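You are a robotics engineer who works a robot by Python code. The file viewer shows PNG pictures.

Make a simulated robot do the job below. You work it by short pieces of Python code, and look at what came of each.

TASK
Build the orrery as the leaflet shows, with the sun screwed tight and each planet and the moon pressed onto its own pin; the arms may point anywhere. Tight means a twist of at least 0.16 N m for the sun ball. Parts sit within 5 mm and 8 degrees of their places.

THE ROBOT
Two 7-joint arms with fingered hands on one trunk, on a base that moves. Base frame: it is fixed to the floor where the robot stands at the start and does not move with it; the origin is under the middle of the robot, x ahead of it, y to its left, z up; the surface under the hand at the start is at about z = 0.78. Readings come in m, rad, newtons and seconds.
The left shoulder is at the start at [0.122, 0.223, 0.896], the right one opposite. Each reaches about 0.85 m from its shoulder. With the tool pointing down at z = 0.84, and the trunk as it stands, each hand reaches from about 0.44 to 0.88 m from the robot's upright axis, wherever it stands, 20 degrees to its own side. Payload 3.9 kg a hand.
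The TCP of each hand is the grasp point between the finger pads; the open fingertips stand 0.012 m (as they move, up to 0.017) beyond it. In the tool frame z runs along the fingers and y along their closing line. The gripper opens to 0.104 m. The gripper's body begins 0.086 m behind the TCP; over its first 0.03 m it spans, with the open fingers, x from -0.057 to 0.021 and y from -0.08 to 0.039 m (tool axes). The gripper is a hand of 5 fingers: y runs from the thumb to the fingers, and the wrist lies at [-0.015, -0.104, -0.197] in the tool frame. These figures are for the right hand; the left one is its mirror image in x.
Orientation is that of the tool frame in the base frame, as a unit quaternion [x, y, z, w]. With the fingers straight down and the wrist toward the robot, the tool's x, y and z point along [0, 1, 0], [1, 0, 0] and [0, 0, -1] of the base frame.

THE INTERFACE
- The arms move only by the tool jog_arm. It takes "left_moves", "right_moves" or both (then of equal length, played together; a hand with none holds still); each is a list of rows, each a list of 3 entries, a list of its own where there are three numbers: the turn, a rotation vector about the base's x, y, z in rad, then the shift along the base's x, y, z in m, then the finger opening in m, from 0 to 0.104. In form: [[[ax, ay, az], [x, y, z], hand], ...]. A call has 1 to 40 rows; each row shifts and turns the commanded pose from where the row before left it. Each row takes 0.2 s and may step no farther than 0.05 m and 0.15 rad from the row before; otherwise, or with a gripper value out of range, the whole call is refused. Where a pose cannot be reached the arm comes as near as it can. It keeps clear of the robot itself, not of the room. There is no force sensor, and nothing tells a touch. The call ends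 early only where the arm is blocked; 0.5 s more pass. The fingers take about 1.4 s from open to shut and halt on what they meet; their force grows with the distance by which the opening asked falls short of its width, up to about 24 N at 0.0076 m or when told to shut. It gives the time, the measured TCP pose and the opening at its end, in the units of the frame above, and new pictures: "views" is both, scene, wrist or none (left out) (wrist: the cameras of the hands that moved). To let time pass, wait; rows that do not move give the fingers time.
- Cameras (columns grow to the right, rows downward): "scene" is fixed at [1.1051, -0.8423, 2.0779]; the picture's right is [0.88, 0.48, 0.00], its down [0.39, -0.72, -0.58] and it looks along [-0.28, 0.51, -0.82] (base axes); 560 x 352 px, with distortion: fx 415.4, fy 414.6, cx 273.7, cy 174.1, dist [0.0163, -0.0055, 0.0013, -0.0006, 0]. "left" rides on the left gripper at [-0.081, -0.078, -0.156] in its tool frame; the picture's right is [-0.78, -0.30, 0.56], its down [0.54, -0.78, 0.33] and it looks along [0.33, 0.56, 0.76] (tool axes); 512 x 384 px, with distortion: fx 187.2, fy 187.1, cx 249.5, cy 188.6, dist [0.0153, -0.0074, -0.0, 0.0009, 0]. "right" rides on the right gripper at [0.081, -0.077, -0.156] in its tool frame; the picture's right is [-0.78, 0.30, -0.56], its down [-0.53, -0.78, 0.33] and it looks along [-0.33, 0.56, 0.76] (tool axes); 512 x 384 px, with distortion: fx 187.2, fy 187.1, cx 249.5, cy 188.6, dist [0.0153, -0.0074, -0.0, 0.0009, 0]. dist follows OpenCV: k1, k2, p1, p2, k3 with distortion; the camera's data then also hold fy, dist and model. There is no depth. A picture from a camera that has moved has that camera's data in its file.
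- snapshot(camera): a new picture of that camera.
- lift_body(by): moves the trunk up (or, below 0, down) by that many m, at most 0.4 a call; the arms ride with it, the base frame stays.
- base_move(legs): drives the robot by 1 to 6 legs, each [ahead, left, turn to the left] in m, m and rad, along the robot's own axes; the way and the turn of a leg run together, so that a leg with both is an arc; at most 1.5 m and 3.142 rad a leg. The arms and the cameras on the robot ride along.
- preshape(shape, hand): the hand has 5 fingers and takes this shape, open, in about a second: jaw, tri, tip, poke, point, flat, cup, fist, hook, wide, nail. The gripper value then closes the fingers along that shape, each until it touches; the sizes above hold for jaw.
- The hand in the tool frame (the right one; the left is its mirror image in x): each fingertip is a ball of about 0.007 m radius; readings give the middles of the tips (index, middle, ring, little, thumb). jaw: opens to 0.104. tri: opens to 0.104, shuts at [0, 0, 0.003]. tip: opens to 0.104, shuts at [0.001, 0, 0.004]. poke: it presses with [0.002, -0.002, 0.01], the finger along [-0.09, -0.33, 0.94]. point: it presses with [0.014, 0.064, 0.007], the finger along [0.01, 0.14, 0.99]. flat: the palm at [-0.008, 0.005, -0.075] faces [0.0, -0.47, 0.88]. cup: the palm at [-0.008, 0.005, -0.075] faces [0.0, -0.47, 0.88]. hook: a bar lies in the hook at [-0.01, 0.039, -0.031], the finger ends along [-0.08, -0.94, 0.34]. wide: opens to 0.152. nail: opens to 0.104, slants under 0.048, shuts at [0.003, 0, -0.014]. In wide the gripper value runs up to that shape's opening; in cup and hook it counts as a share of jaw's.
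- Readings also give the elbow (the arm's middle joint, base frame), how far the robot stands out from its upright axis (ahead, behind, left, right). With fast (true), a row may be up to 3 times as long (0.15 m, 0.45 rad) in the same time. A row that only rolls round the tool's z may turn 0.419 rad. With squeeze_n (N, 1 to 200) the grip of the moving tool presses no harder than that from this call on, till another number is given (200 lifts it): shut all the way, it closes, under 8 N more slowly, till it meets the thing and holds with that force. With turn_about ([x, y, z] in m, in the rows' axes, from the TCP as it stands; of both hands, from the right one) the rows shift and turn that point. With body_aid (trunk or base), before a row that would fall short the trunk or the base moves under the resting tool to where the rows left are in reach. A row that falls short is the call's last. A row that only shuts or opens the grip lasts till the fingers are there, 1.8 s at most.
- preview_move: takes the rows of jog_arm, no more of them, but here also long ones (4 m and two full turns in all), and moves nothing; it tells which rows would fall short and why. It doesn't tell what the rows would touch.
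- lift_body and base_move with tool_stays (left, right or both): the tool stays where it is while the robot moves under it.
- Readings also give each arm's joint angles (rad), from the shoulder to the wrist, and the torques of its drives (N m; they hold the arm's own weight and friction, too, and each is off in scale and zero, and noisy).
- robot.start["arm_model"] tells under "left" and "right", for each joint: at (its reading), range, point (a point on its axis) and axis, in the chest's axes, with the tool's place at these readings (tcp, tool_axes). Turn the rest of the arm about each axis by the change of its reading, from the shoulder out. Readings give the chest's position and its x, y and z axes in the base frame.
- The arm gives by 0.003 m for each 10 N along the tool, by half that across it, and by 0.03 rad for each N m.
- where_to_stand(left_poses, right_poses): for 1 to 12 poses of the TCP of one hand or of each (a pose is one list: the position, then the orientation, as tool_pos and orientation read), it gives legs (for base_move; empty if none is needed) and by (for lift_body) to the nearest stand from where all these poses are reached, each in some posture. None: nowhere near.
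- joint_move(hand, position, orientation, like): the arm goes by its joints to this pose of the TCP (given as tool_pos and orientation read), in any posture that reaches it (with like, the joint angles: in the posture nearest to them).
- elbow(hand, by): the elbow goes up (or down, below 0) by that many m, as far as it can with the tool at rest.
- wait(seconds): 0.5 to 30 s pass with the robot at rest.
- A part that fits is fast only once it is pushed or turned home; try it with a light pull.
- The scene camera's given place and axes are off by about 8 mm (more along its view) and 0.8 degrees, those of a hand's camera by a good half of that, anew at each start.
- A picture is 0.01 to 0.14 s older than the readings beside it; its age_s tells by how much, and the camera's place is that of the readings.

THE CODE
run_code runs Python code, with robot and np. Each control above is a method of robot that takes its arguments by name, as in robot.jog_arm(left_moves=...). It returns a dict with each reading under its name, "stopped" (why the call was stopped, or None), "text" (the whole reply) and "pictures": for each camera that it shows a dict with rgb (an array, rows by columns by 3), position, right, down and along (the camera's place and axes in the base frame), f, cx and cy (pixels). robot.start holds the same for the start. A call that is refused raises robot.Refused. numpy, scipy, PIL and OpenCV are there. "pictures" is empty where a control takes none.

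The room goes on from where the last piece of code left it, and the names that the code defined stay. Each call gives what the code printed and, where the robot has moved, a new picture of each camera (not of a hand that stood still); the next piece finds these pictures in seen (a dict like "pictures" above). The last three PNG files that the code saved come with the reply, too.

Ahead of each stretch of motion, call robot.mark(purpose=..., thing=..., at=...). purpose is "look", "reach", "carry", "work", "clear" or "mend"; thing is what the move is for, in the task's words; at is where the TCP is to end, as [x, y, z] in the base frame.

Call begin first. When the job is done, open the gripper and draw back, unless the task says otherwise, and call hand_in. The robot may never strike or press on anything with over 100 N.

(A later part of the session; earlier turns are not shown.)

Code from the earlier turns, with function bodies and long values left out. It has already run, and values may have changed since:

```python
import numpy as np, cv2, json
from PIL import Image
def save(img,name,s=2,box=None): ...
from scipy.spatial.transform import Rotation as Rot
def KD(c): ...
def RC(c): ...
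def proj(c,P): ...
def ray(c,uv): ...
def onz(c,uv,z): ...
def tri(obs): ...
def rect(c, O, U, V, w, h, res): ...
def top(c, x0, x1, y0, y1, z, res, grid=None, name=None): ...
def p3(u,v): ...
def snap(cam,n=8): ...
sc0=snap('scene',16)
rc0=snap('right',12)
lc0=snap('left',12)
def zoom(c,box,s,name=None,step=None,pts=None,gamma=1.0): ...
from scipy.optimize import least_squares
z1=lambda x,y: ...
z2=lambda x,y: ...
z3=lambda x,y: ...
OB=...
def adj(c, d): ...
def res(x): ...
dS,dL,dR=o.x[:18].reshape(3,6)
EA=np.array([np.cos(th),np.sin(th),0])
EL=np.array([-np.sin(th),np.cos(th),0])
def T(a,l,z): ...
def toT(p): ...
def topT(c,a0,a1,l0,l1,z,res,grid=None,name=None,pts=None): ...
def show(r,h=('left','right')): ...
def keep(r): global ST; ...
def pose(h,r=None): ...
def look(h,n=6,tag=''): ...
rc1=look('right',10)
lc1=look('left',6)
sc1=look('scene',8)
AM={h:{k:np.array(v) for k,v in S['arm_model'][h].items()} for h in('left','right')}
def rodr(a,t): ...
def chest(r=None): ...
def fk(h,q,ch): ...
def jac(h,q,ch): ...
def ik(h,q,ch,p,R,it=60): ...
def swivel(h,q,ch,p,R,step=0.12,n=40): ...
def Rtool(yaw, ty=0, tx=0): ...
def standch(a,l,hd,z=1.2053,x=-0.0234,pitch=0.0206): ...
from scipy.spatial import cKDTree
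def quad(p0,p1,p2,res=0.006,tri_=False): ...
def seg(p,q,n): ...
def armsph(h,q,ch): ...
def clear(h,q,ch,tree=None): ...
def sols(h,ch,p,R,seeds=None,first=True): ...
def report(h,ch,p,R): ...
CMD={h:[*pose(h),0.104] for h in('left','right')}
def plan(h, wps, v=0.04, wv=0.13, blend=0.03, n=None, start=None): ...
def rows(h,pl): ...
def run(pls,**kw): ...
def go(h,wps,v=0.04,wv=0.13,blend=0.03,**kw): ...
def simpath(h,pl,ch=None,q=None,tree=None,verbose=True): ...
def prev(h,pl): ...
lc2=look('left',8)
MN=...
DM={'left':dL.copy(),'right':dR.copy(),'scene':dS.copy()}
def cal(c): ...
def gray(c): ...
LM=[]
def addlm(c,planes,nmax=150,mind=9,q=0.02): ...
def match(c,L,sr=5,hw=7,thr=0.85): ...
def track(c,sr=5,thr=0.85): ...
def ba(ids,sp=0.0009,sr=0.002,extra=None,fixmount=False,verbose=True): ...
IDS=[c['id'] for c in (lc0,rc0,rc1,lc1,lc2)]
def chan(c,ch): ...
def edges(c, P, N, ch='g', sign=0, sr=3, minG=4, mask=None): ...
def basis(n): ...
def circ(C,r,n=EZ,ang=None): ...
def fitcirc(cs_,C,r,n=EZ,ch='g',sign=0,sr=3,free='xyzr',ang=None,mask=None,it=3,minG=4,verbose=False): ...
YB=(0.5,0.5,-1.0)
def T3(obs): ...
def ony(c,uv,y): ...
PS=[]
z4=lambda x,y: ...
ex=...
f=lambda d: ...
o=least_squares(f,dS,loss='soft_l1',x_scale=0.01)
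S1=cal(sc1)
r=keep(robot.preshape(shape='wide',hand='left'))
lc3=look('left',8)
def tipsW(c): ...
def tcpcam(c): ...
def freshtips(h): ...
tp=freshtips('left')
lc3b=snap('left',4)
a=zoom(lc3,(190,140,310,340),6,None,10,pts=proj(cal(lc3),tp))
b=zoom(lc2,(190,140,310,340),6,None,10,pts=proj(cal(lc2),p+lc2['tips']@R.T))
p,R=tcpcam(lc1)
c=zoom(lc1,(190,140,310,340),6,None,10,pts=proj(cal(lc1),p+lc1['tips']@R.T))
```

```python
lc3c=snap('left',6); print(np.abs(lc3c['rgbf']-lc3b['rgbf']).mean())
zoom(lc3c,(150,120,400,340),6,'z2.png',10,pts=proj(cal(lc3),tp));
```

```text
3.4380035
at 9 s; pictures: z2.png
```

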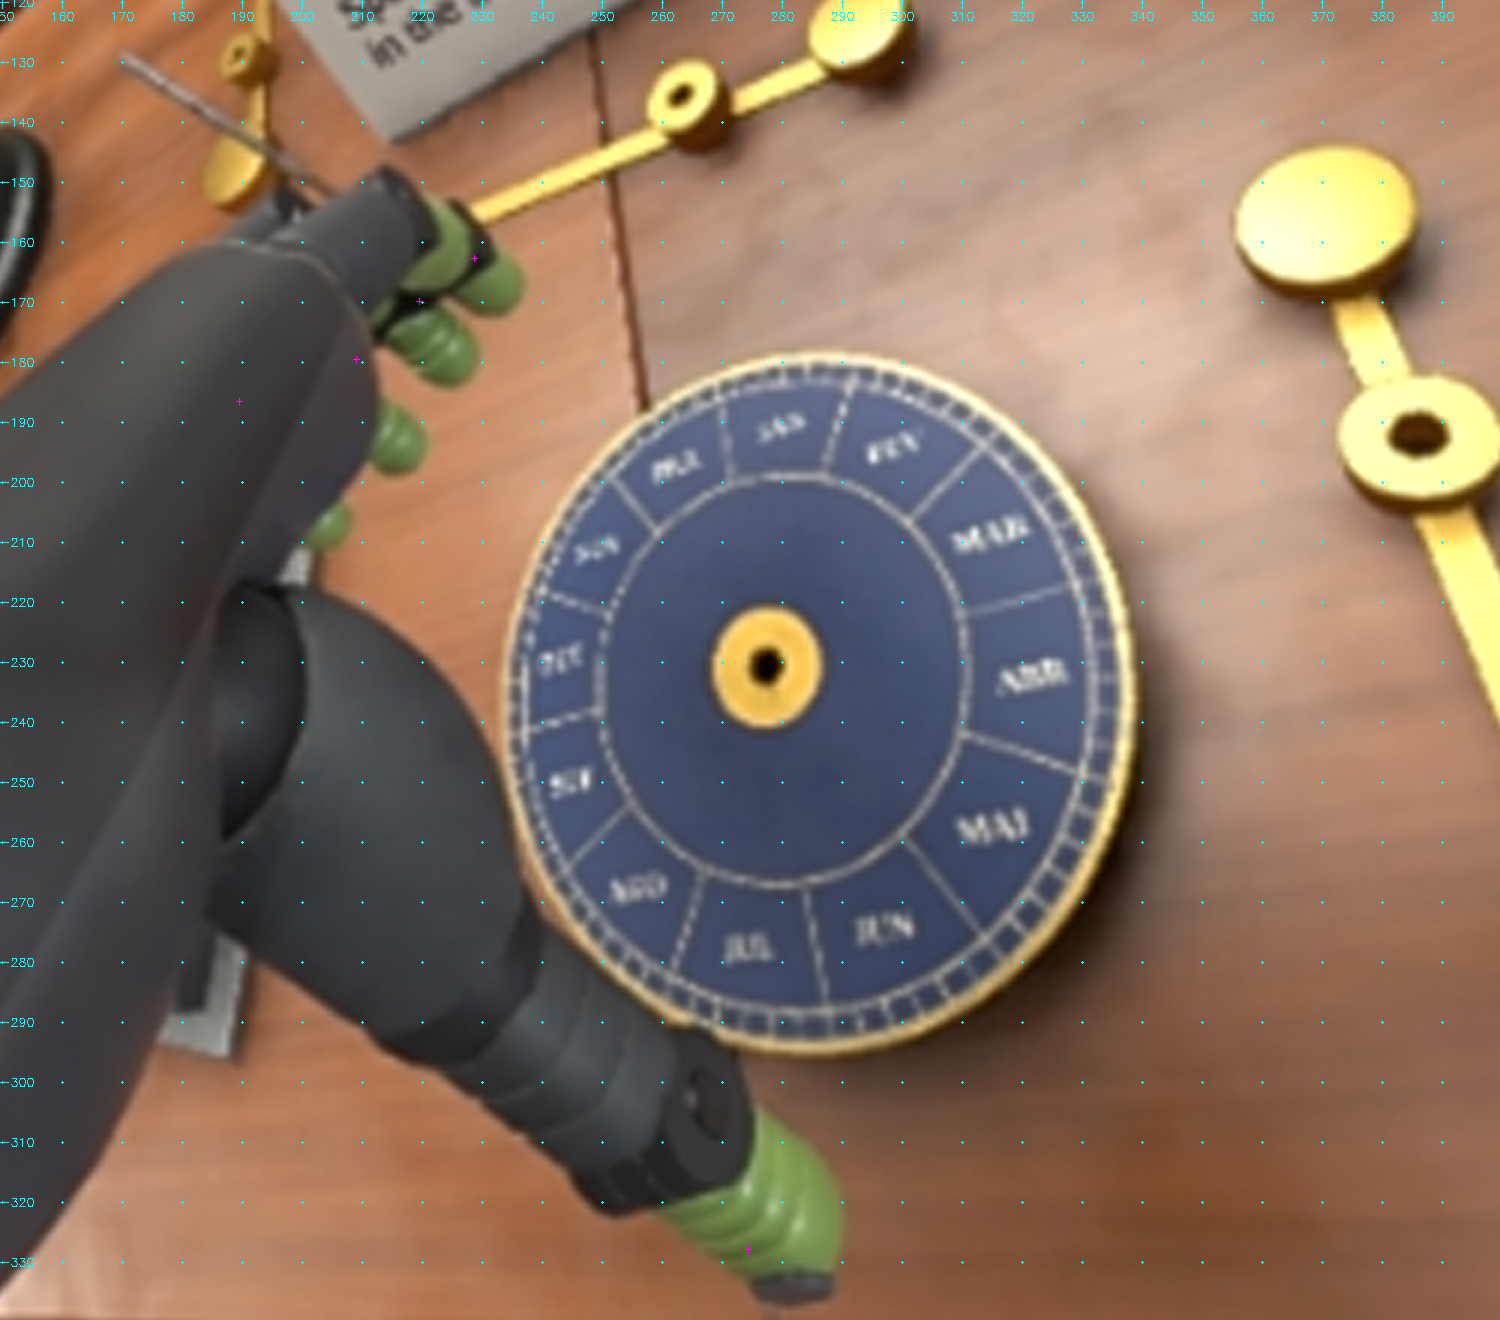

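```python
print(lc3c['age_s'],lc3['age_s'])
TIPOBS={'left':[(lc2['tips'][0],(239.3,202.4)),(lc2['tips'][4],(254.8,252.9))],'right':[]}
def toolcam(h,d=None):
    c=dict(lc0); c['position']=MN[h][0]; c['right'],c['down'],c['along']=MN[h][1]; c['cam']=h
    return adj(c,DM[h] if d is None else d)
def tipextra(dl,dr):
    r=[np.zeros(1)]
    for h,d in(('left',dl),('right',dr)):
        c=toolcam(h,d)
        for X,uv in TIPOBS[h]: r.append((proj(c,X)-uv)/0.7)
    return np.concatenate(r)
ba(IDS,extra=tipextra); print(tipextra(DM['left'],DM['right']))
Cd,_,_=fitcirc([lc1,lc2,lc3],T(0.358,0.187,0.799),0.0123,ch=YB,sign=-1,verbose=True)
print(Cd)
p,R=tcpcam(lc3); print(p,ST['left_tool_pos'],CMD['left'][0])
```

```text
0.11 0.11
mount L [-2.7 -5.5 -1.1  0.6 -3.4 -3.4] R [ 0.4 -1.6 -1.6  1.5  0.2 13.2] it 1
0 left 213 med 0.03 [-1.3  0.3  0.6 -0.7  0.7  0.8]
1 right 178 med 0.03 [ 0.1  0.  -0.2  0.4 -0.3  1.6]
2 right 256 med 0.05 [-0.1 -0.1  0.1 -0.1  0.4  0.5]
3 left 212 med 0.03 [ 0.8 -0.3  0.1 -0.1 -1.9  0.4]
5 left 113 med 0.03 [ 0.5  0.1 -0.1  0.1  0.5 -0.9]
6 left 113 med 0.03 [ 0.2 -0.1 -0.6  0.2  0.5 -1.1]
[ 0.      0.1163 -1.0312 -0.4045  0.4307]
circ [0.359  0.1877 0.7997] r 0.0122 tilt [0. 0.] n [72, 72, 72] med 0.12
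[0.3929 0.0988 0.7997]
[0.3873 0.1014 0.8534] [0.3866, 0.1022, 0.8533] [0.3868 0.1017 0.85  ]
at 9 s; pictures: none, as the robot has not moved
```

```python
OFF={'left':np.array([0.0002,0.0,0.0034]),'right':np.zeros(3)}
tgt=np.array([0.3946,0.0963,0.7875])
r=go('left',[(tgt+[0,0,0.03]-OFF['left'],None,0.152),(tgt-OFF['left'],None,None)],v=0.018,blend=0.01)
print(np.array(r['left_fingertips']))
lc4=look('left',6); print(track(lc4,6)); IDS.append(lc4['id']); ba(IDS,extra=tipextra,verbose=False)
p,R=tcpcam(lc4); print(p,lc4['dv'],DM['left'])
Cd,_,_=fitcirc([lc3,lc4],Cd,0.0123,ch=YB,sign=-1,verbose=True); print((Cd-p)@R)
zoom(lc4,(150,120,400,340),5,'z1.png',10,pts=proj(cal(lc4),p+lc4['tips']@R.T));
```

```text
left T [0.3613 0.1883 0.7868] err mm [0.3 2.5 2.7] rot [0.003 0.003 0.   ] w 0.1519 J [1.166, 0.618, -1.873, 2.019, 0.326, -1.312, 1.742] elb [0.169 0.451 1.086]
["left joints allow a turn about the tool's z of: [1.222, -1.571]"]
t 11.0 chest [-0.0245, 0.0001, 1.2075]
[[-0.0063  0.0824 -0.0154]
 [ 0.0107  0.0832 -0.0121]
 [ 0.0279  0.0826 -0.0173]
 [ 0.046   0.0785 -0.038 ]
 [-0.0003 -0.082  -0.0156]]
65
[0.3949 0.0964 0.787 ] [-0.0009 -0.001  -0.0004  0.001   0.0006  0.0004] [-0.0028 -0.0055 -0.001   0.0005 -0.0031 -0.0031]
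circ [0.3587 0.1879 0.7986] r 0.0120 tilt [0. 0.] n [72, 72] med 0.10
[ 0.0027 -0.0023 -0.0115]
at 11 s; pictures: scene, left, z1.png
```

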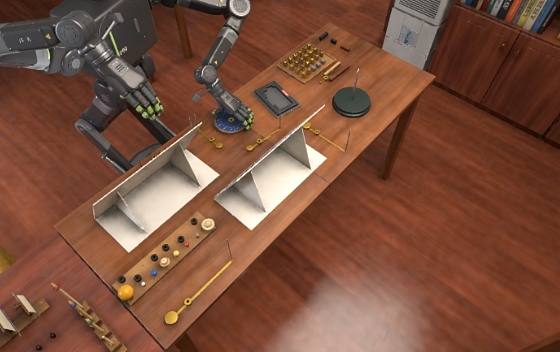

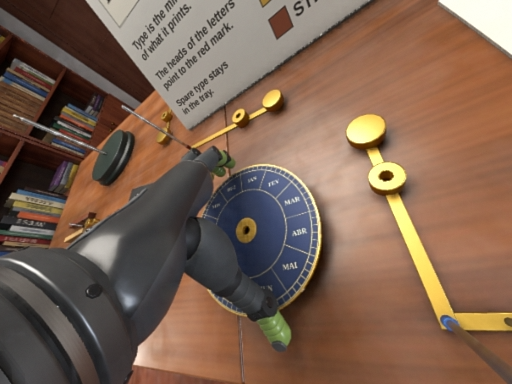

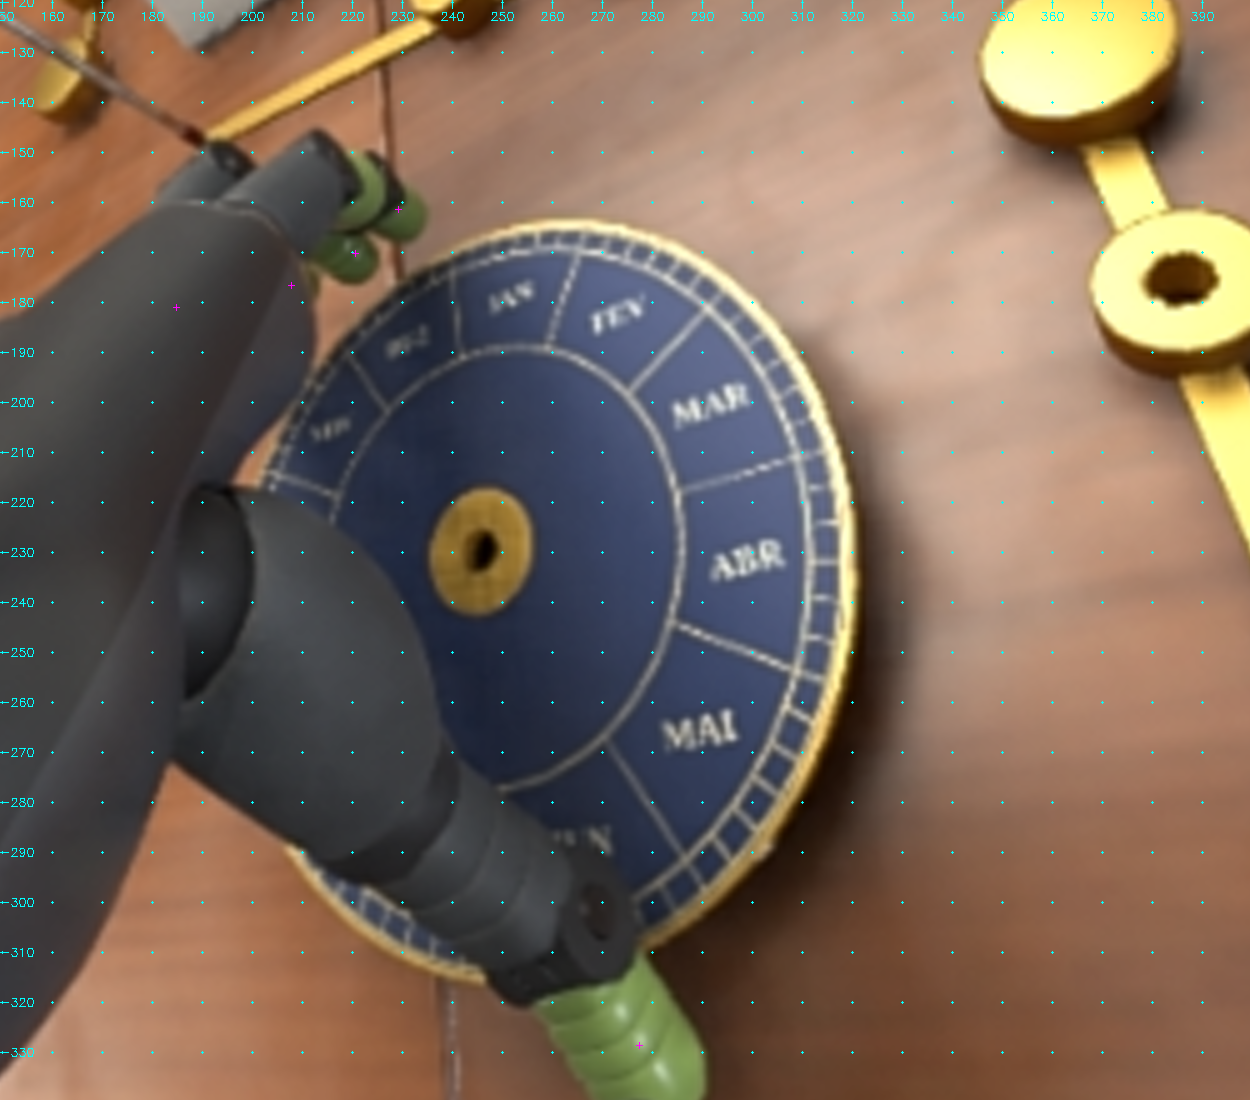

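```python
r=run({'left':[(CMD['left'][0],CMD['left'][1],0.130)]*2},squeeze_n=12)
print(np.array(r['left_fingertips']))
lc5=look('left',6); print(track(lc5,6))
def localize(c,verbose=True,sp=0.0012,sr=0.003):
    Ls=[L for L in LM if c['id'] in L['obs'] and L['on'] and len(L['obs'])>2]
    if len(Ls)<6: print('few',len(Ls)); return
    X=np.array([L['X'] for L in Ls]); U=np.array([L['obs'][c['id']] for L in Ls])
    f=lambda d:np.r_[((proj(adj(c,DM[c['cam']]+d),X)-U)/0.15).ravel(),d/np.array([sp]*3+[sr]*3)]
    o=least_squares(f,c.get('dv',np.zeros(6)),loss='cauchy',f_scale=2,x_scale=0.001); c['dv']=o.x
    if verbose: print('loc',len(Ls),'med %.2f'%(np.median(np.abs(o.fun[:-6]))*0.15),np.round(o.x*1000,1))
for L in LM:
    if L['pl']=='dial': L['on']=False; L['obs'].pop(lc5['id'],None)
localize(lc5)
p,R=tcpcam(lc5); print(p)
fitcirc([lc5],Cd,0.012,ch=YB,sign=-1,free='xy',verbose=True)
C_,r_,n_=fitcirc([lc4],Cd,0.0674,ch=YB,sign=1,free='rab',verbose=True)
C_,r_,n_=fitcirc([lc5],Cd,r_,ch=YB,sign=1,free='xyzab',verbose=True)
zoom(lc5,(150,120,400,360),5,'z1.png',10,pts=proj(cal(lc5),p+lc5['tips']@R.T));
```

```text
left T [0.3599 0.1872 0.7878] err mm [-1.1  1.5  3.7] rot [0.003 0.003 0.   ] w 0.1414 J [1.168, 0.618, -1.871, 2.021, 0.328, -1.314, 1.74] elb [0.169 0.451 1.086]
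["left joints allow a turn about the tool's z of: [1.222, -1.571]"]
t 12.5 chest [-0.0247, 0.0, 1.2075]
[[-0.0065  0.0755 -0.0091]
 [ 0.0107  0.0762 -0.0077]
 [ 0.0276  0.0725 -0.0078]
 [ 0.0425  0.0686 -0.029 ]
 [-0.0001 -0.0764 -0.0094]]
65
loc 45 med 0.03 [-0.9 -0.6 -1.3 -1.2  0.6 -0.8]
[0.3943 0.0966 0.7871]
circ [0.3614 0.1887 0.7986] r 0.0120 tilt [0. 0.] n [72] med 0.11
circ [0.3587 0.1879 0.7986] r 0.0675 tilt [ 0.0021 -0.0092] n [55] med 0.19
circ [0.3608 0.1887 0.7989] r 0.0675 tilt [-0.0049  0.001 ] n [51] med 0.11
at 13 s; pictures: scene, left, z1.png
```

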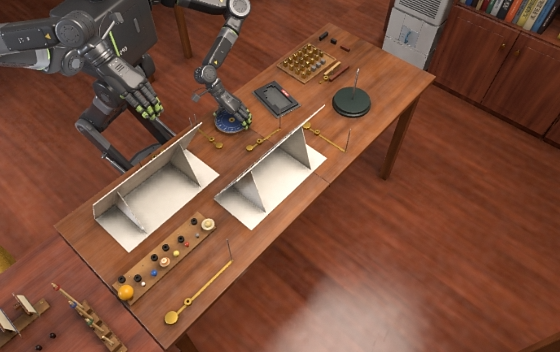

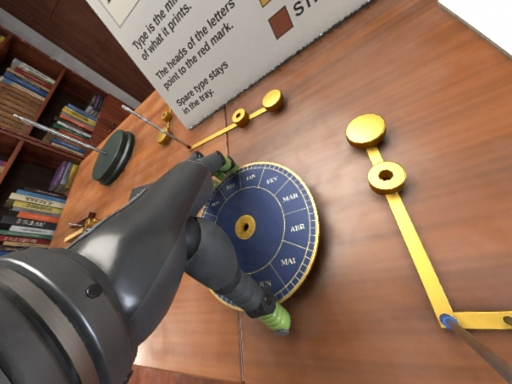

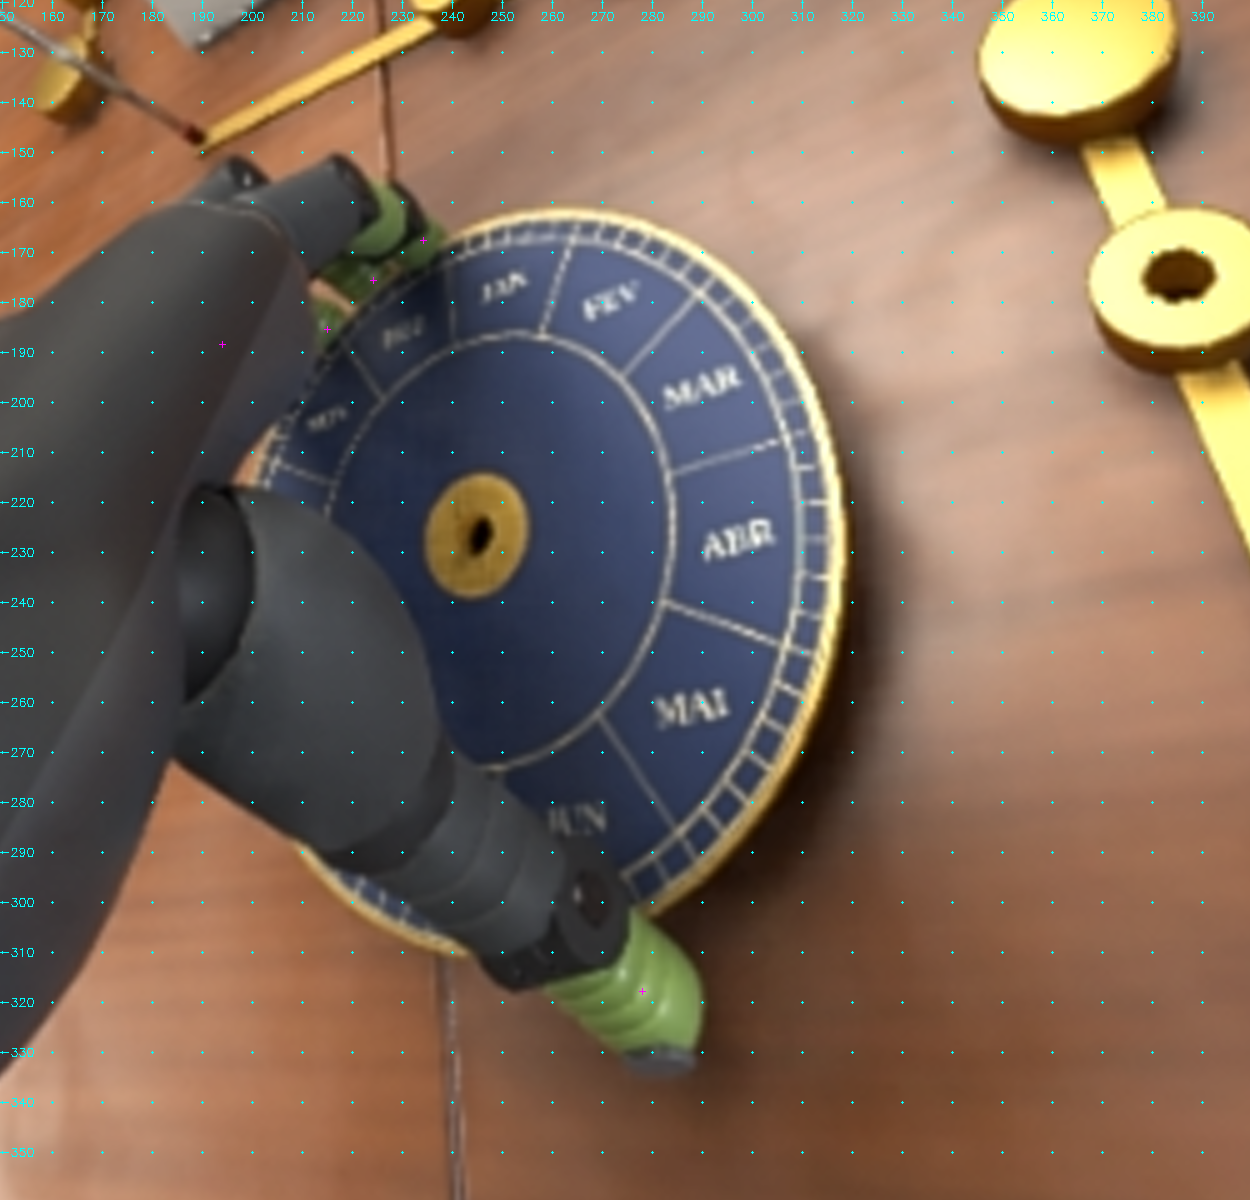

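```python
def inhand(c):
    # the same picture as a camera in the tool frame
    t=toolcam(c['cam']); t=dict(t); t['rgb']=c['rgb']; t.pop('g',None); t['cam']='tool'; t['dv']=np.zeros(6); return t
DM['tool']=np.zeros(6)
def dialfit(c,C=np.array([0.0025,0.0008,-0.0115]),n=np.array([0,0,1.])):
    t=inhand(c); C,r_,n=fitcirc([t],C,0.0675,n=n,ch=YB,sign=1,free='xyzab',it=4); C2,_,_=fitcirc([t],C,0.0121,n=n,ch=YB,sign=-1,free='xy')
    print('dial in hand',C,n,'hub',C2); return C,n
dialfit(lc5)
robot.mark(purpose='carry',thing='dial onto the post of the base',at=T(0.66,0.602,0.93).tolist())
p0=CMD['left'][0]
pl=plan('left',[(p0+[0,0,0.008],None,None)],v=0.004)
CMDs=CMD['left']; pl+=plan('left',[(p0+[0,0,0.13],None,None),([0.45,0.29,1.03],None,None)],v=0.03,blend=0.04,start=pl[-1])
simpath('left',pl)
r=run({'left':pl}); print(np.array(r['left_fingertips']))
lc6=look('left',6); Cdl,ndl=dialfit(lc6)
```

```text
dial in hand [ 0.0026  0.0007 -0.0119] [-0.0038  0.0017  1.    ] hub [ 0.0025  0.001  -0.0119]
sim left 17 err 0.0000 lim 0.25 {'upper': 0.473, 'fore': 0.221, 'wrist': 0.196, 'hand': 0.195, 'cam': 0.133, 'fing': 0.168} [ 1.67  1.24 -1.59  2.12  1.1  -1.21  0.98] [0.012 0.545 1.216]
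left T [0.3702 0.3872 1.0305] err mm [0.4 0.2 0.5] rot [0.    0.    0.003] w 0.1306 J [1.649, 1.244, -1.567, 2.129, 1.1, -1.218, 0.972] elb [0.01  0.544 1.218]
["left joints allow a turn about the tool's z of: [3.665, -2.443]"]
t 16.8 chest [-0.0254, -0.0003, 1.2088]
[[-0.0059  0.0709 -0.0047]
 [ 0.0117  0.0723 -0.0049]
 [ 0.0266  0.073  -0.0078]
 [ 0.0428  0.0673 -0.0267]
 [-0.0002 -0.0713 -0.0054]]
dial in hand [-0.0467 -0.0095 -0.0503] [ 0.2029 -0.3133  0.9277] hub [-0.0393 -0.0099 -0.0503]
at 17 s; pictures: scene, left
```

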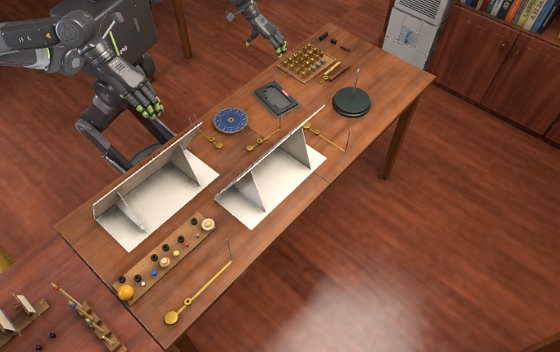

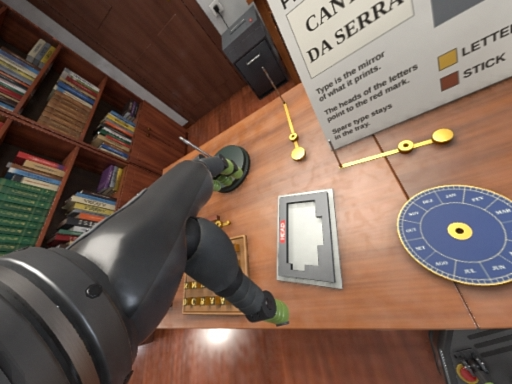

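```python
ZT=0.783
print(track(lc6,6)); IDS.append(lc6['id']); 
for L in LM:
    if L['pl']=='dial': L['obs'].pop(lc6['id'],None)
ba(IDS,extra=tipextra)
Cd,_,_=fitcirc([lc6],T(0.361,0.189,0.799),0.0121,ch=YB,sign=-1,free='xy',sr=8,verbose=True)
fitcirc([lc6],Cd,0.0675,ch=YB,sign=1,free='xyzab',verbose=True)
for nm,uvs in {'Dpin earth':[(lc2,p3(1362,918)),(sc0,z1(101,664))],'Dpin foot':[(lc2,p3(1283,879)),(lc4,(448,322))],'moon foot':[(lc2,p3(1403,877)),(lc4,(508,322))]}.items():
    p,e=T3(uvs); print(nm,toT(p),e)
print(toT(onz(cal(sc0),z1(68,682),0.87)))
topT(cal(lc6),0.24,0.88,0.05,0.8,0.79,0.0005,0.05,'z1.png');
```

```text
80
mount L [-2.9 -5.5 -0.8  0.6 -1.9 -2. ] R [ 0.7 -1.2 -2.   0.1  0.6 13.9] it 8
0 left 213 med 0.04 [-1.5  0.1  0.7 -0.4  0.1  0.7]
1 right 178 med 0.03 [-0.1  0.2  0.1  0.2 -0.3  1.6]
2 right 256 med 0.06 [ 0.2 -0.3 -0.2 -0.2  0.4  0.6]
3 left 212 med 0.03 [ 0.6 -0.5  0.2  0.2 -2.5  0.3]
5 left 113 med 0.03 [ 0.7  0.6  0.2 -0.2  0.1 -1. ]
6 left 113 med 0.04 [ 0.4  0.4 -0.3 -0.   0.1 -1.1]
7 left 65 med 0.04 [-0.9 -0.9 -0.3  1.1  0.5  0.4]
9 left 80 med 0.04 [ 0.7  0.4 -0.4 -1.2  1.6  0.1]
circ [0.3585 0.1873 0.799 ] r 0.0121 tilt [0. 0.] n [72] med 0.09
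circ [0.3585 0.1873 0.7997] r 0.0675 tilt [0.019  0.0036] n [52] med 0.09
Dpin earth [0.2812 0.0698 0.8621] [array([2.37, 1.32]), array([0.23, 0.02])]
Dpin foot [0.2817 0.0714 0.784 ] [array([ 0.1 , -0.03]), array([-0.16,  0.03])]
moon foot [0.2794 0.046  0.7754] [array([-0.12,  0.09]), array([ 0.18, -0.14])]
[0.2838 0.044  0.87  ]
at 17 s; pictures: z1.png
```

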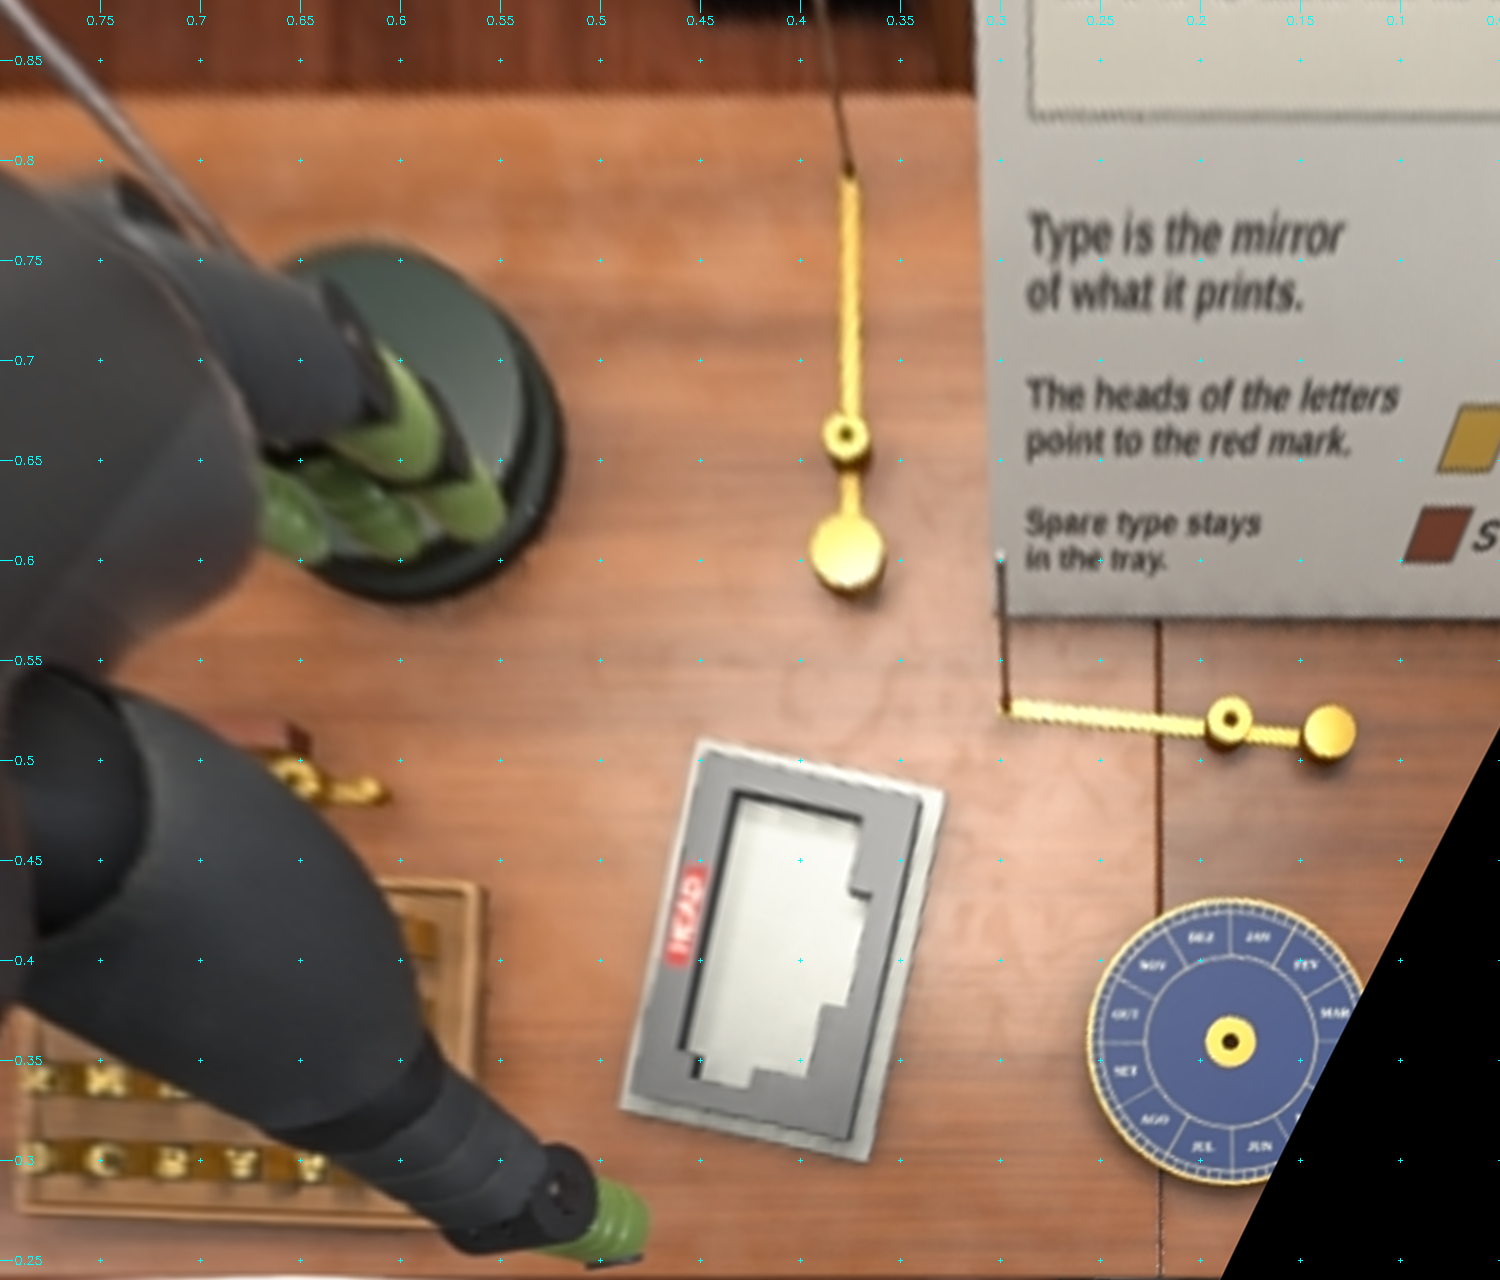

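```python
def rod(p,q,res=0.003): p,q=T(*p),T(*q); return seg(p,q,int(np.linalg.norm(q-p)/res)+2)
def disc(a,l,z,r,res=0.004):
    g=np.arange(-r,r+1e-6,res); A,B=np.meshgrid(g,g); m=A*A+B*B<=r*r
    return np.vstack([T(a,l,z)+A[m][:,None]*EA+B[m][:,None]*EL,circ(T(a,l,z),r)[0]])
STANDS=[quad((0.323,-0.033,0.783),(0.323,-0.452,0.783),(0.476,-0.033,1.045)),quad((0.574,0.304,0.783),(0.574,-0.118,0.783),(0.726,0.304,1.045))]
for l in(-0.114,-0.371): STANDS.append(quad((0.33,l,0.783),(0.505,l,0.783),(0.45,l,0.997),tri_=True))
for l in(0.218,-0.036): STANDS.append(quad((0.58,l,0.783),(0.757,l,0.783),(0.70,l,0.997),tri_=True))
WORLD={'stands':np.vstack(STANDS),
 'D':np.vstack([rod((0.283,0.070,0.785),(0.283,0.070,0.872)),rod((0.282,0.044,0.785),(0.282,0.044,0.872)),disc(0.37,0.067,0.795,0.011),disc(0.415,0.065,0.793,0.014)]),
 'E':np.vstack([rod((0.528,0.296,0.785),(0.528,0.296,0.894)),disc(0.518,0.186,0.795,0.011),disc(0.513,0.136,0.793,0.013)]),
 'C':np.vstack([rod((0.797,0.376,0.785),(0.797,0.376,0.92)),disc(0.66,0.377,0.795,0.011),disc(0.603,0.376,0.793,0.018)]),
 'A':np.vstack([rod((0.793,-0.237,0.785),(0.793,-0.237,0.945))]),
 'B':rod((0.272,-0.2,0.785),(0.272,-0.2,0.85)),
 'post':rod((0.66,0.602,0.81),(0.66,0.602,0.978)),'base':np.vstack([disc(0.66,0.602,0.813,0.076),disc(0.66,0.602,0.798,0.084)]),
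 'chase':quad((0.30,0.365,0.797),(0.485,0.33,0.797),(0.326,0.49,0.797)),
 'type':quad((0.275,0.555,0.81),(0.44,0.555,0.81),(0.275,0.79,0.81))}
def mktree(skip=()): return cKDTree(np.vstack([v for k,v in WORLD.items() if k not in skip]))
OT=mktree()
def chain(pts,n=3): return np.vstack([seg(np.array(a),np.array(b),n+1) for a,b in zip(pts[:-1],pts[1:])])
def handsph(h,p,R,w=0.04,shape='nail'):
    m=np.array([1 if h=='right' else -1,1,1]); f=lambda P:p+(np.array(P)*m)@R.T; s=w/2+0.007
    if shape=='nail':
        idx=chain([(0.012,0.022,-0.082),(0.008,0.03+0.6*s,-0.057),(0.004,s+0.017,-0.029),(0.002,s,-0.0145)]); thb=chain([(0.004,-0.035-0.5*s,-0.07),(0.002,-s-0.022,-0.035),(0,-s,-0.0145)])
    else:
        idx=chain([(0.012,0.022,-0.082),(0.008,0.03+0.5*s,-0.05),(0.004,s+0.008,-0.018),(0.002,s,0.003)]); thb=chain([(0.004,-0.035-0.3*s,-0.065),(0.002,-s-0.01,-0.025),(0,-s,0.003)])
    cur=np.vstack([chain([(x,0.022,-0.082+0.0),(x,0.03,-0.04+dz),(x,0.003,-0.032+dz),(x,-0.005,-0.047+dz)]) for x,dz in((-0.009,0),(-0.027,-0.006),(-0.046,-0.014))])
    body=np.vstack([chain([(x,0.015,-0.09),(x,-0.05,-0.125)],4) for x in(0.0,-0.018,-0.036)])
    return {'tips':(f(np.vstack([idx,thb])),0.008),'curl':(f(cur),0.009),'thenar':(f(chain([(0.004,-0.04,-0.11),(0.004,-0.035-0.4*s,-0.07)])),0.017),'body':(f(body),0.023),
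      'roll':(f(chain([(-0.015,-0.06,-0.138),(-0.015,-0.09,-0.178)])),0.04),'cam':(f([(0.085,-0.083,-0.165)]),0.026)}
def armsph(h,q,ch,w=0.04,shape='nail'):
    p,R,pts,ax=fk(h,q,ch)
    d={'upper':(seg(pts[1],pts[3],10),0.055),'fore':(seg(pts[3],pts[5],12),0.045),'wrist':(pts[5][None],0.055)}; d.update(handsph(h,p,R,w,shape)); return d
def clear(h,q,ch,tree=None,w=0.04,shape='nail'):
    tree=tree or OT
    return {k:float(min(tree.query(P)[0].min(),P[:,2].min()-ZT if k!='tips' else 9)-r) for k,(P,r) in armsph(h,q,ch,w,shape).items()}
def simpath(h,pl,ch=None,q=None,tree=None,verbose=True,shape='nail'):
    ch=ch or chest(); q=np.array(ST[h+'_joint angles'] if q is None else q); worst={}; emax=0; mlim=9; jl=-1
    lo,hi=AM[h]['range'].T
    for p,R,w in pl:
        q,e=ik(h,q,ch,p,R,20); emax=max(emax,e); mm=np.minimum(q-lo,hi-q)
        if mm.min()<mlim: mlim=mm.min(); jl=int(mm.argmin())+1
        for k,c in clear(h,q,ch,tree,w,shape).items(): worst[k]=min(worst.get(k,9),c)
    if verbose: print('sim',h,len(pl),'err %.4f lim %.2f(j%d)'%(emax,mlim,jl),' '.join('%s:%d'%(k,v*1000) for k,v in worst.items() if v<0.08),np.round(q,2),np.round(toT(fk(h,q,ch)[2][3]),3))
    return q
NT={'left':np.array([-0.0013,-0.0003,-0.0145]),'right':np.array([0.0013,-0.0003,-0.0145])}
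def cradle(C,psi,off,ztip,lean=20):
    o={}
    for h,sg in(('right',1),('left',-1)):
        R=Rtool(psi,sg*lean); u=sg*(np.sin(np.radians(psi))*EA-np.cos(np.radians(psi))*EL)
        m=np.array([C[0],C[1],ztip])+u*off; o[h]=(m-R@NT[h],R)
    return o
for psi in(10,20,30):
  g=cradle(Cd,psi,0.078,0.791)
  for h in g:
    qs=sols(h,chest(),*g[h]); print(psi,h,len(qs))
    for q in qs[::5]: print('   ',np.round(q,2),np.round(toT(fk(h,q,chest())[2][3]),2),' '.join('%s:%d'%(k,v*1000) for k,v in clear(h,q,chest(),w=0.047).items() if v<0.05))
```

```text
10 right 29
    [-0.15 -0.4  -0.25  1.88 -0.24 -1.09  0.26] [ 0.   -0.09  0.91] fore:44 wrist:34 tips:27 curl:0 thenar:31 body:29 roll:10
    [ 0.03 -0.01 -0.57  1.88 -0.15 -1.18  0.76] [ 0.08 -0.2   0.88] upper:43 fore:44 wrist:34 tips:27 curl:0 thenar:31 body:29 roll:10
    [ 0.31  0.29 -0.96  1.88 -0.02 -1.22  1.23] [ 0.18 -0.27  0.91] fore:44 wrist:34 tips:27 curl:0 thenar:31 body:29 roll:10
    [ 0.69  0.44 -1.4   1.88  0.09 -1.21  1.67] [ 0.28 -0.29  0.97] fore:44 wrist:34 tips:27 curl:0 thenar:31 body:29 roll:10
    [ 1.08  0.42 -1.86  1.88  0.19 -1.15  2.08] [ 0.35 -0.26  1.06] fore:44 wrist:34 tips:27 curl:0 thenar:31 body:29 roll:10
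    [ 1.43  0.23 -2.29  1.88  0.26 -1.06  2.53] [ 0.39 -0.2   1.15] fore:44 wrist:34 tips:27 curl:0 thenar:31 body:29 roll:10
10 left 36
    [ 1.58  0.79 -2.53  1.97 -0.15 -0.6   2.48] [0.14 0.49 1.19] curl:11 thenar:44 body:36
    [ 1.3   0.96 -2.12  1.97  0.09 -0.59  2.  ] [0.08 0.52 1.14] curl:11 thenar:44 body:36
    [ 0.93  1.03 -1.65  1.97  0.28 -0.64  1.61] [0.04 0.52 1.09] curl:11 thenar:44 body:36
    [ 0.53  0.99 -1.15  1.97  0.42 -0.72  1.26] [-0.    0.5   1.04] curl:11 thenar:44 body:36
    [ 0.18  0.82 -0.66  1.97  0.51 -0.85  0.88] [-0.04  0.46  0.98] curl:11 thenar:44 body:36
    [-0.03  0.48 -0.25  1.97  0.52 -1.06  0.45] [-0.07  0.36  0.91] curl:11 thenar:44 body:36
    [-0.06  0.05  0.09  1.97  0.43 -1.27 -0.  ] [-0.05  0.23  0.88] upper:42 curl:11 thenar:44 body:36
    [ 0.05 -0.37  0.43  1.97  0.25 -1.43 -0.45] [0.01 0.12 0.9 ] curl:11 thenar:44 body:36
20 right 30
    [-0.06 -0.4  -0.17  1.83 -0.07 -1.16  0.02] [ 0.03 -0.09  0.91] fore:48 wrist:43 tips:17 curl:2 thenar:34 body:33 roll:33
    [ 0.08  0.   -0.51  1.83  0.05 -1.16  0.52] [ 0.1  -0.2   0.88] upper:44 wrist:43 tips:17 curl:2 thenar:34 body:33 roll:33
    [ 0.35  0.31 -0.9   1.83  0.16 -1.12  1.  ] [ 0.19 -0.27  0.91] fore:42 wrist:43 tips:17 curl:2 thenar:34 body:33 roll:33
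    [ 0.7   0.47 -1.35  1.83  0.23 -1.04  1.44] [ 0.28 -0.3   0.98] wrist:43 tips:17 curl:2 thenar:34 body:33 roll:33
    [ 1.09  0.46 -1.82  1.83  0.25 -0.95  1.87] [ 0.35 -0.28  1.06] wrist:43 tips:17 curl:2 thenar:34 body:33 roll:33
    [ 1.43  0.3  -2.25  1.83  0.23 -0.86  2.34] [ 0.39 -0.22  1.15] wrist:43 tips:17 curl:2 thenar:34 body:33 roll:33
20 left 35
    [ 1.57  0.76 -2.54  2.05 -0.1  -0.82  2.59] [0.15 0.49 1.19] curl:11 thenar:44 body:40
    [ 1.24  0.96 -2.09  2.05  0.04 -0.81  2.15] [0.08 0.51 1.13] curl:11 thenar:44 body:40
    [ 0.83  1.02 -1.58  2.05  0.14 -0.84  1.81] [0.03 0.51 1.08] curl:11 thenar:44 body:40
    [ 0.41  0.96 -1.07  2.05  0.22 -0.88  1.48] [-0.02  0.49  1.02] curl:11 thenar:44 body:40
    [ 0.07  0.75 -0.59  2.05  0.29 -0.96  1.08] [-0.06  0.44  0.96] curl:11 thenar:44 body:40
    [-0.12  0.39 -0.21  2.05  0.31 -1.09  0.6 ] [-0.09  0.33  0.9 ] curl:11 thenar:44 body:40
    [-0.14 -0.05  0.1   2.05  0.26 -1.23  0.11] [-0.07  0.2   0.88] upper:43 curl:11 thenar:44 body:40
30 right 31
    [ 0.04 -0.4  -0.1   1.75  0.06 -1.24 -0.18] [ 0.06 -0.08  0.91] fore:30 wrist:20 tips:10 curl:2 thenar:32 body:34 roll:27
    [ 0.15 -0.   -0.46  1.75  0.23 -1.17  0.29] [ 0.12 -0.19  0.89] upper:48 fore:30 wrist:20 tips:10 curl:2 thenar:32 body:34 roll:27
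    [ 0.39  0.31 -0.86  1.75  0.36 -1.05  0.75] [ 0.21 -0.27  0.92] fore:30 wrist:20 tips:10 curl:2 thenar:32 body:34 roll:27
    [ 0.73  0.48 -1.32  1.75  0.41 -0.9   1.17] [ 0.29 -0.3   0.99] fore:28 wrist:20 tips:10 curl:2 thenar:32 body:34 roll:27
    [ 1.1   0.48 -1.78  1.75  0.38 -0.77  1.61] [ 0.35 -0.28  1.06] fore:27 wrist:20 tips:10 curl:2 thenar:32 body:34 roll:27
    [ 1.41  0.35 -2.2   1.75  0.26 -0.66  2.1 ] [ 0.38 -0.24  1.14] fore:29 wrist:20 tips:10 curl:2 thenar:32 body:34 roll:27
    [ 1.63  0.13 -2.54  1.75  0.06 -0.6   2.66] [ 0.39 -0.17  1.21] fore:30 wrist:20 tips:10 curl:2 thenar:32 body:34 roll:27
30 left 33
    [ 1.53  0.71 -2.52  2.12 -0.02 -1.04  2.69] [0.16 0.48 1.18] curl:11 thenar:44 body:43
    [ 1.17  0.92 -2.05  2.12  0.02 -1.04  2.29] [0.09 0.51 1.11] curl:11 thenar:44 body:43
    [ 0.74  0.98 -1.53  2.12  0.05 -1.05  1.97] [0.03 0.5  1.06] curl:11 thenar:44 body:43
    [ 0.32  0.9  -1.02  2.12  0.07 -1.06  1.65] [-0.03  0.48  1.  ] curl:11 thenar:44 body:43
    [-0.02  0.66 -0.56  2.12  0.09 -1.09  1.24] [-0.08  0.41  0.94] curl:11 thenar:44 body:43
    [-0.19  0.27 -0.2   2.12  0.09 -1.14  0.74] [-0.11  0.29  0.89] curl:11 thenar:44 body:43
    [-0.22 -0.17  0.09  2.12  0.07 -1.18  0.22] [-0.08  0.15  0.89] curl:11 thenar:44 body:43
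at 17 s; pictures: none, as the robot has not moved
```

```python
def cradle(C,psi,off,ztip,lean=(14,20)):
    o={}
    for h,sg,ln in(('right',1,lean[0]),('left',-1,lean[1])):
        R=Rtool(psi,sg*ln); u=sg*(np.sin(np.radians(psi))*EA-np.cos(np.radians(psi))*EL)
        m=np.array([C[0],C[1],ztip])+u*off; o[h]=(m-R@NT[h],R)
    return o
g=cradle(Cd,20,0.079,0.83)
pR,RR=g['right']; pH=np.array([pR[0],pR[1]-0.03,1.10])
qp,e=ik('right',[0.7,0.47,-1.35,1.83,0.23,-1.04,1.44],chest(),*cradle(Cd,20,0.079,0.791)['right']); print(qp,e,clear('right',qp,chest()))
qH=simpath('right',plan('right',[(pH,None,None)],start=(pR,RR,0.047)),q=qp)
q0=np.array(ST['right_joint angles'])
for s in np.linspace(0,1,11):
    q=q0+s*(qH-q0); p,R,pts,_=fk('right',q,chest()); print(np.round(toT(p),2),np.round(toT(pts[3]),2),round(min(clear('right',q,chest()).values()),3))
pl=plan('right',[(pH,RR,None),(pR,None,None)]); simpath('right',pl); prev('right',pl)
```

```text
[ 0.7327  0.4279 -1.3795  1.825   0.2132 -1.1609  1.4118] 5.923547769060506e-06 {'upper': 0.07324664490482033, 'fore': 0.053703436285529565, 'wrist': 0.04370343628552955, 'tips': 0.017020357816349512, 'curl': 0.007880640466282412, 'thenar': 0.037364586441098024, 'body': 0.03925392029988455, 'roll': 0.03227305448501274, 'cam': 0.07693731363406152}
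sim right 9 err 0.0001 lim 0.19(j6) upper:61 fore:71 tips:48 curl:61 thenar:53 body:59 roll:67 [ 1.27  0.4  -0.94  2.15  0.93 -1.82  1.36] [ 0.378 -0.255  1.124]
[ 0.49 -0.21  1.29] [ 0.16 -0.44  1.43] 0.247
[ 0.48 -0.28  1.26] [ 0.14 -0.48  1.38] 0.219
[ 0.48 -0.32  1.21] [ 0.14 -0.51  1.32] 0.175
[ 0.47 -0.33  1.16] [ 0.14 -0.53  1.26] 0.122
[ 0.48 -0.3   1.11] [ 0.16 -0.53  1.2 ] 0.074
[ 0.48 -0.26  1.08] [ 0.19 -0.51  1.15] 0.041
[ 0.48 -0.2   1.06] [ 0.23 -0.48  1.12] 0.025
[ 0.47 -0.12  1.05] [ 0.28 -0.43  1.09] 0.019
[ 0.45 -0.05  1.06] [ 0.32 -0.38  1.09] 0.016
[0.43 0.02 1.08] [ 0.35 -0.32  1.1 ] 0.055
[0.39 0.09 1.1 ] [ 0.38 -0.26  1.12] 0.071
sim right 18 err 0.1524 lim 0.00(j2) tips:34 curl:-6 thenar:59 body:-14 roll:57 [-1.15  2.57  0.68  2.25  0.47 -0.77  2.22] [ 0.361 -0.315  1.305]
right hand would fall short: row 11, 12, 13, 14, 15, 16, 17, 18 (row 11: joint 1, 2 at its end (1 is at the shoulder); short by 0.035 m and 0.0 rad; another posture of the arm reaches the last pose; with body_aid the robot looks for a place from which the rows are in reach)
at 17 s; pictures: scene
```

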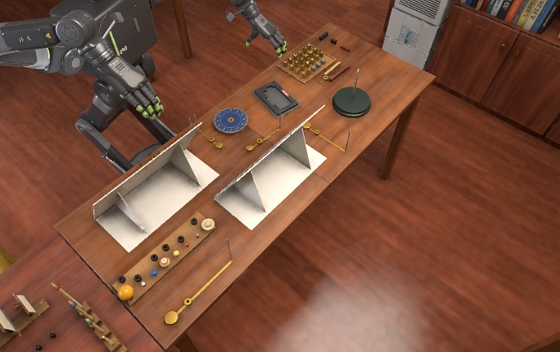

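```python
for (a,l,z,yw) in((0.38,0.04,1.15,45),(0.38,0.04,1.16,60),(0.36,0.06,1.15,60)):
    pH=T(a,l,z); RH=Rtool(yw,14)
    qH=simpath('right',plan('right',[(pR+[0,0,0.1],None,None),(pH,RH,None)],start=(pR,RR,0.047)),q=qp)
    o=[]
    for s in np.linspace(0,1,21):
        q=q0+s*(qH-q0); p,R,pts,_=fk('right',q,chest()); o.append((p[2],min(clear('right',q,chest(),shape='jaw',w=0.104).values())))
    print(np.min(o,0))
```

```text
sim right 11 err 0.0001 lim 0.31(j4) upper:61 fore:71 tips:49 curl:60 thenar:53 body:60 roll:69 [ 1.36  0.61 -0.82  2.12  1.36 -1.61  0.9 ] [ 0.37  -0.322  1.159]
[1.1231 0.0689]
sim right 11 err 0.0001 lim 0.34(j4) upper:62 fore:72 tips:49 curl:61 thenar:53 body:61 roll:69 [ 1.39  0.62 -0.83  2.01  1.54 -1.53  0.59] [ 0.37  -0.325  1.167]
[1.1371 0.0856]
sim right 11 err 0.0001 lim 0.33(j4) upper:61 fore:71 tips:48 curl:60 thenar:53 body:60 roll:69 [ 1.37  0.57 -0.85  2.06  1.49 -1.53  0.67] [ 0.375 -0.308  1.161]
[1.1269 0.0732]
at 17 s; pictures: none, as the robot has not moved
```

```python
pH=T(0.38,0.04,1.15); RH=Rtool(45,14)
qH=simpath('right',plan('right',[(pR+[0,0,0.1],None,None),(pH,RH,None)],start=(pR,RR,0.047)),q=qp,verbose=False)
robot.mark(purpose='mend',thing='dial, taken anew with both hands',at=cradle(Cd,20,0.071,0.791)['right'][0].tolist())
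r=keep(robot.joint_move(hand='right',position=pH.tolist(),orientation=Rot.from_matrix(RH).as_quat().tolist(),like=qH.tolist())); show(r)
CMD['right']=[pH,RH,0.104]
r=keep(robot.preshape(shape='nail',hand='right')); r=keep(robot.preshape(shape='nail',hand='left')); CMD['left'][2]=0.104
g=cradle(Cd,20,0.079,0.83)
plR=plan('right',[(g['right'][0]+[0,0,0.1],g['right'][1],0.047),(g['right'][0],None,None)])
plL=plan('left',[(g['left'][0]+[0,0,0.09],g['left'][1],0.047),(g['left'][0],None,None)],n=len(plR))
simpath('right',plR); simpath('left',plL)
print(robot.preview_move(left_moves=rows('left',plL),right_moves=rows('right',plR))['text'][:200])
rc2=look('right',6)
```

```text
left T [0.3702 0.3878 1.0309] q [0.706, 0.708, 0.0, 0.0] w 0.1306 wide J [1.693, 1.243, -1.602, 2.133, 1.112, -1.216, 0.977] elb [0.012  0.5469 1.2137]
right T [0.3798 0.0401 1.15  ] q [0.487, 0.865, 0.06, -0.104] w 0.1039 jaw J [1.47, 0.681, -0.934, 2.138, 1.422, -1.511, 0.932] elb [ 0.3691 -0.3388  1.183 ]
t 21.1 base [0.0023, 0.0031, 0.004] chest [-0.0237, 0.0015, 1.2045] [ 1.     0.    -0.021] [-0.32, 0.071] [0.537, 0.356, 0.595, 0.492]
sim right 11 err 0.0000 lim 0.30(j4) upper:59 fore:69 tips:35 curl:44 thenar:48 body:58 roll:57 [ 0.9   0.46 -1.47  1.93  0.32 -1.23  1.51] [ 0.323 -0.282  1.014]
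sim left 11 err 0.0000 lim 0.18(j4) tips:76 curl:50 body:74 [ 1.09  1.06 -1.78  2.17  0.21 -0.89  1.88] [0.045 0.527 1.114]
every row is in reach
left fingertips at the last pose, as now bent (base frame): [[0.442, 0.18, 0.816], [0.378, 0.196, 0.855], [0.372, 0.215, 0.858], [0.368, 0.226, 0.859], [0.324, 0.165, 0.817]]
rig
at 23 s; pictures: scene, right, left
```

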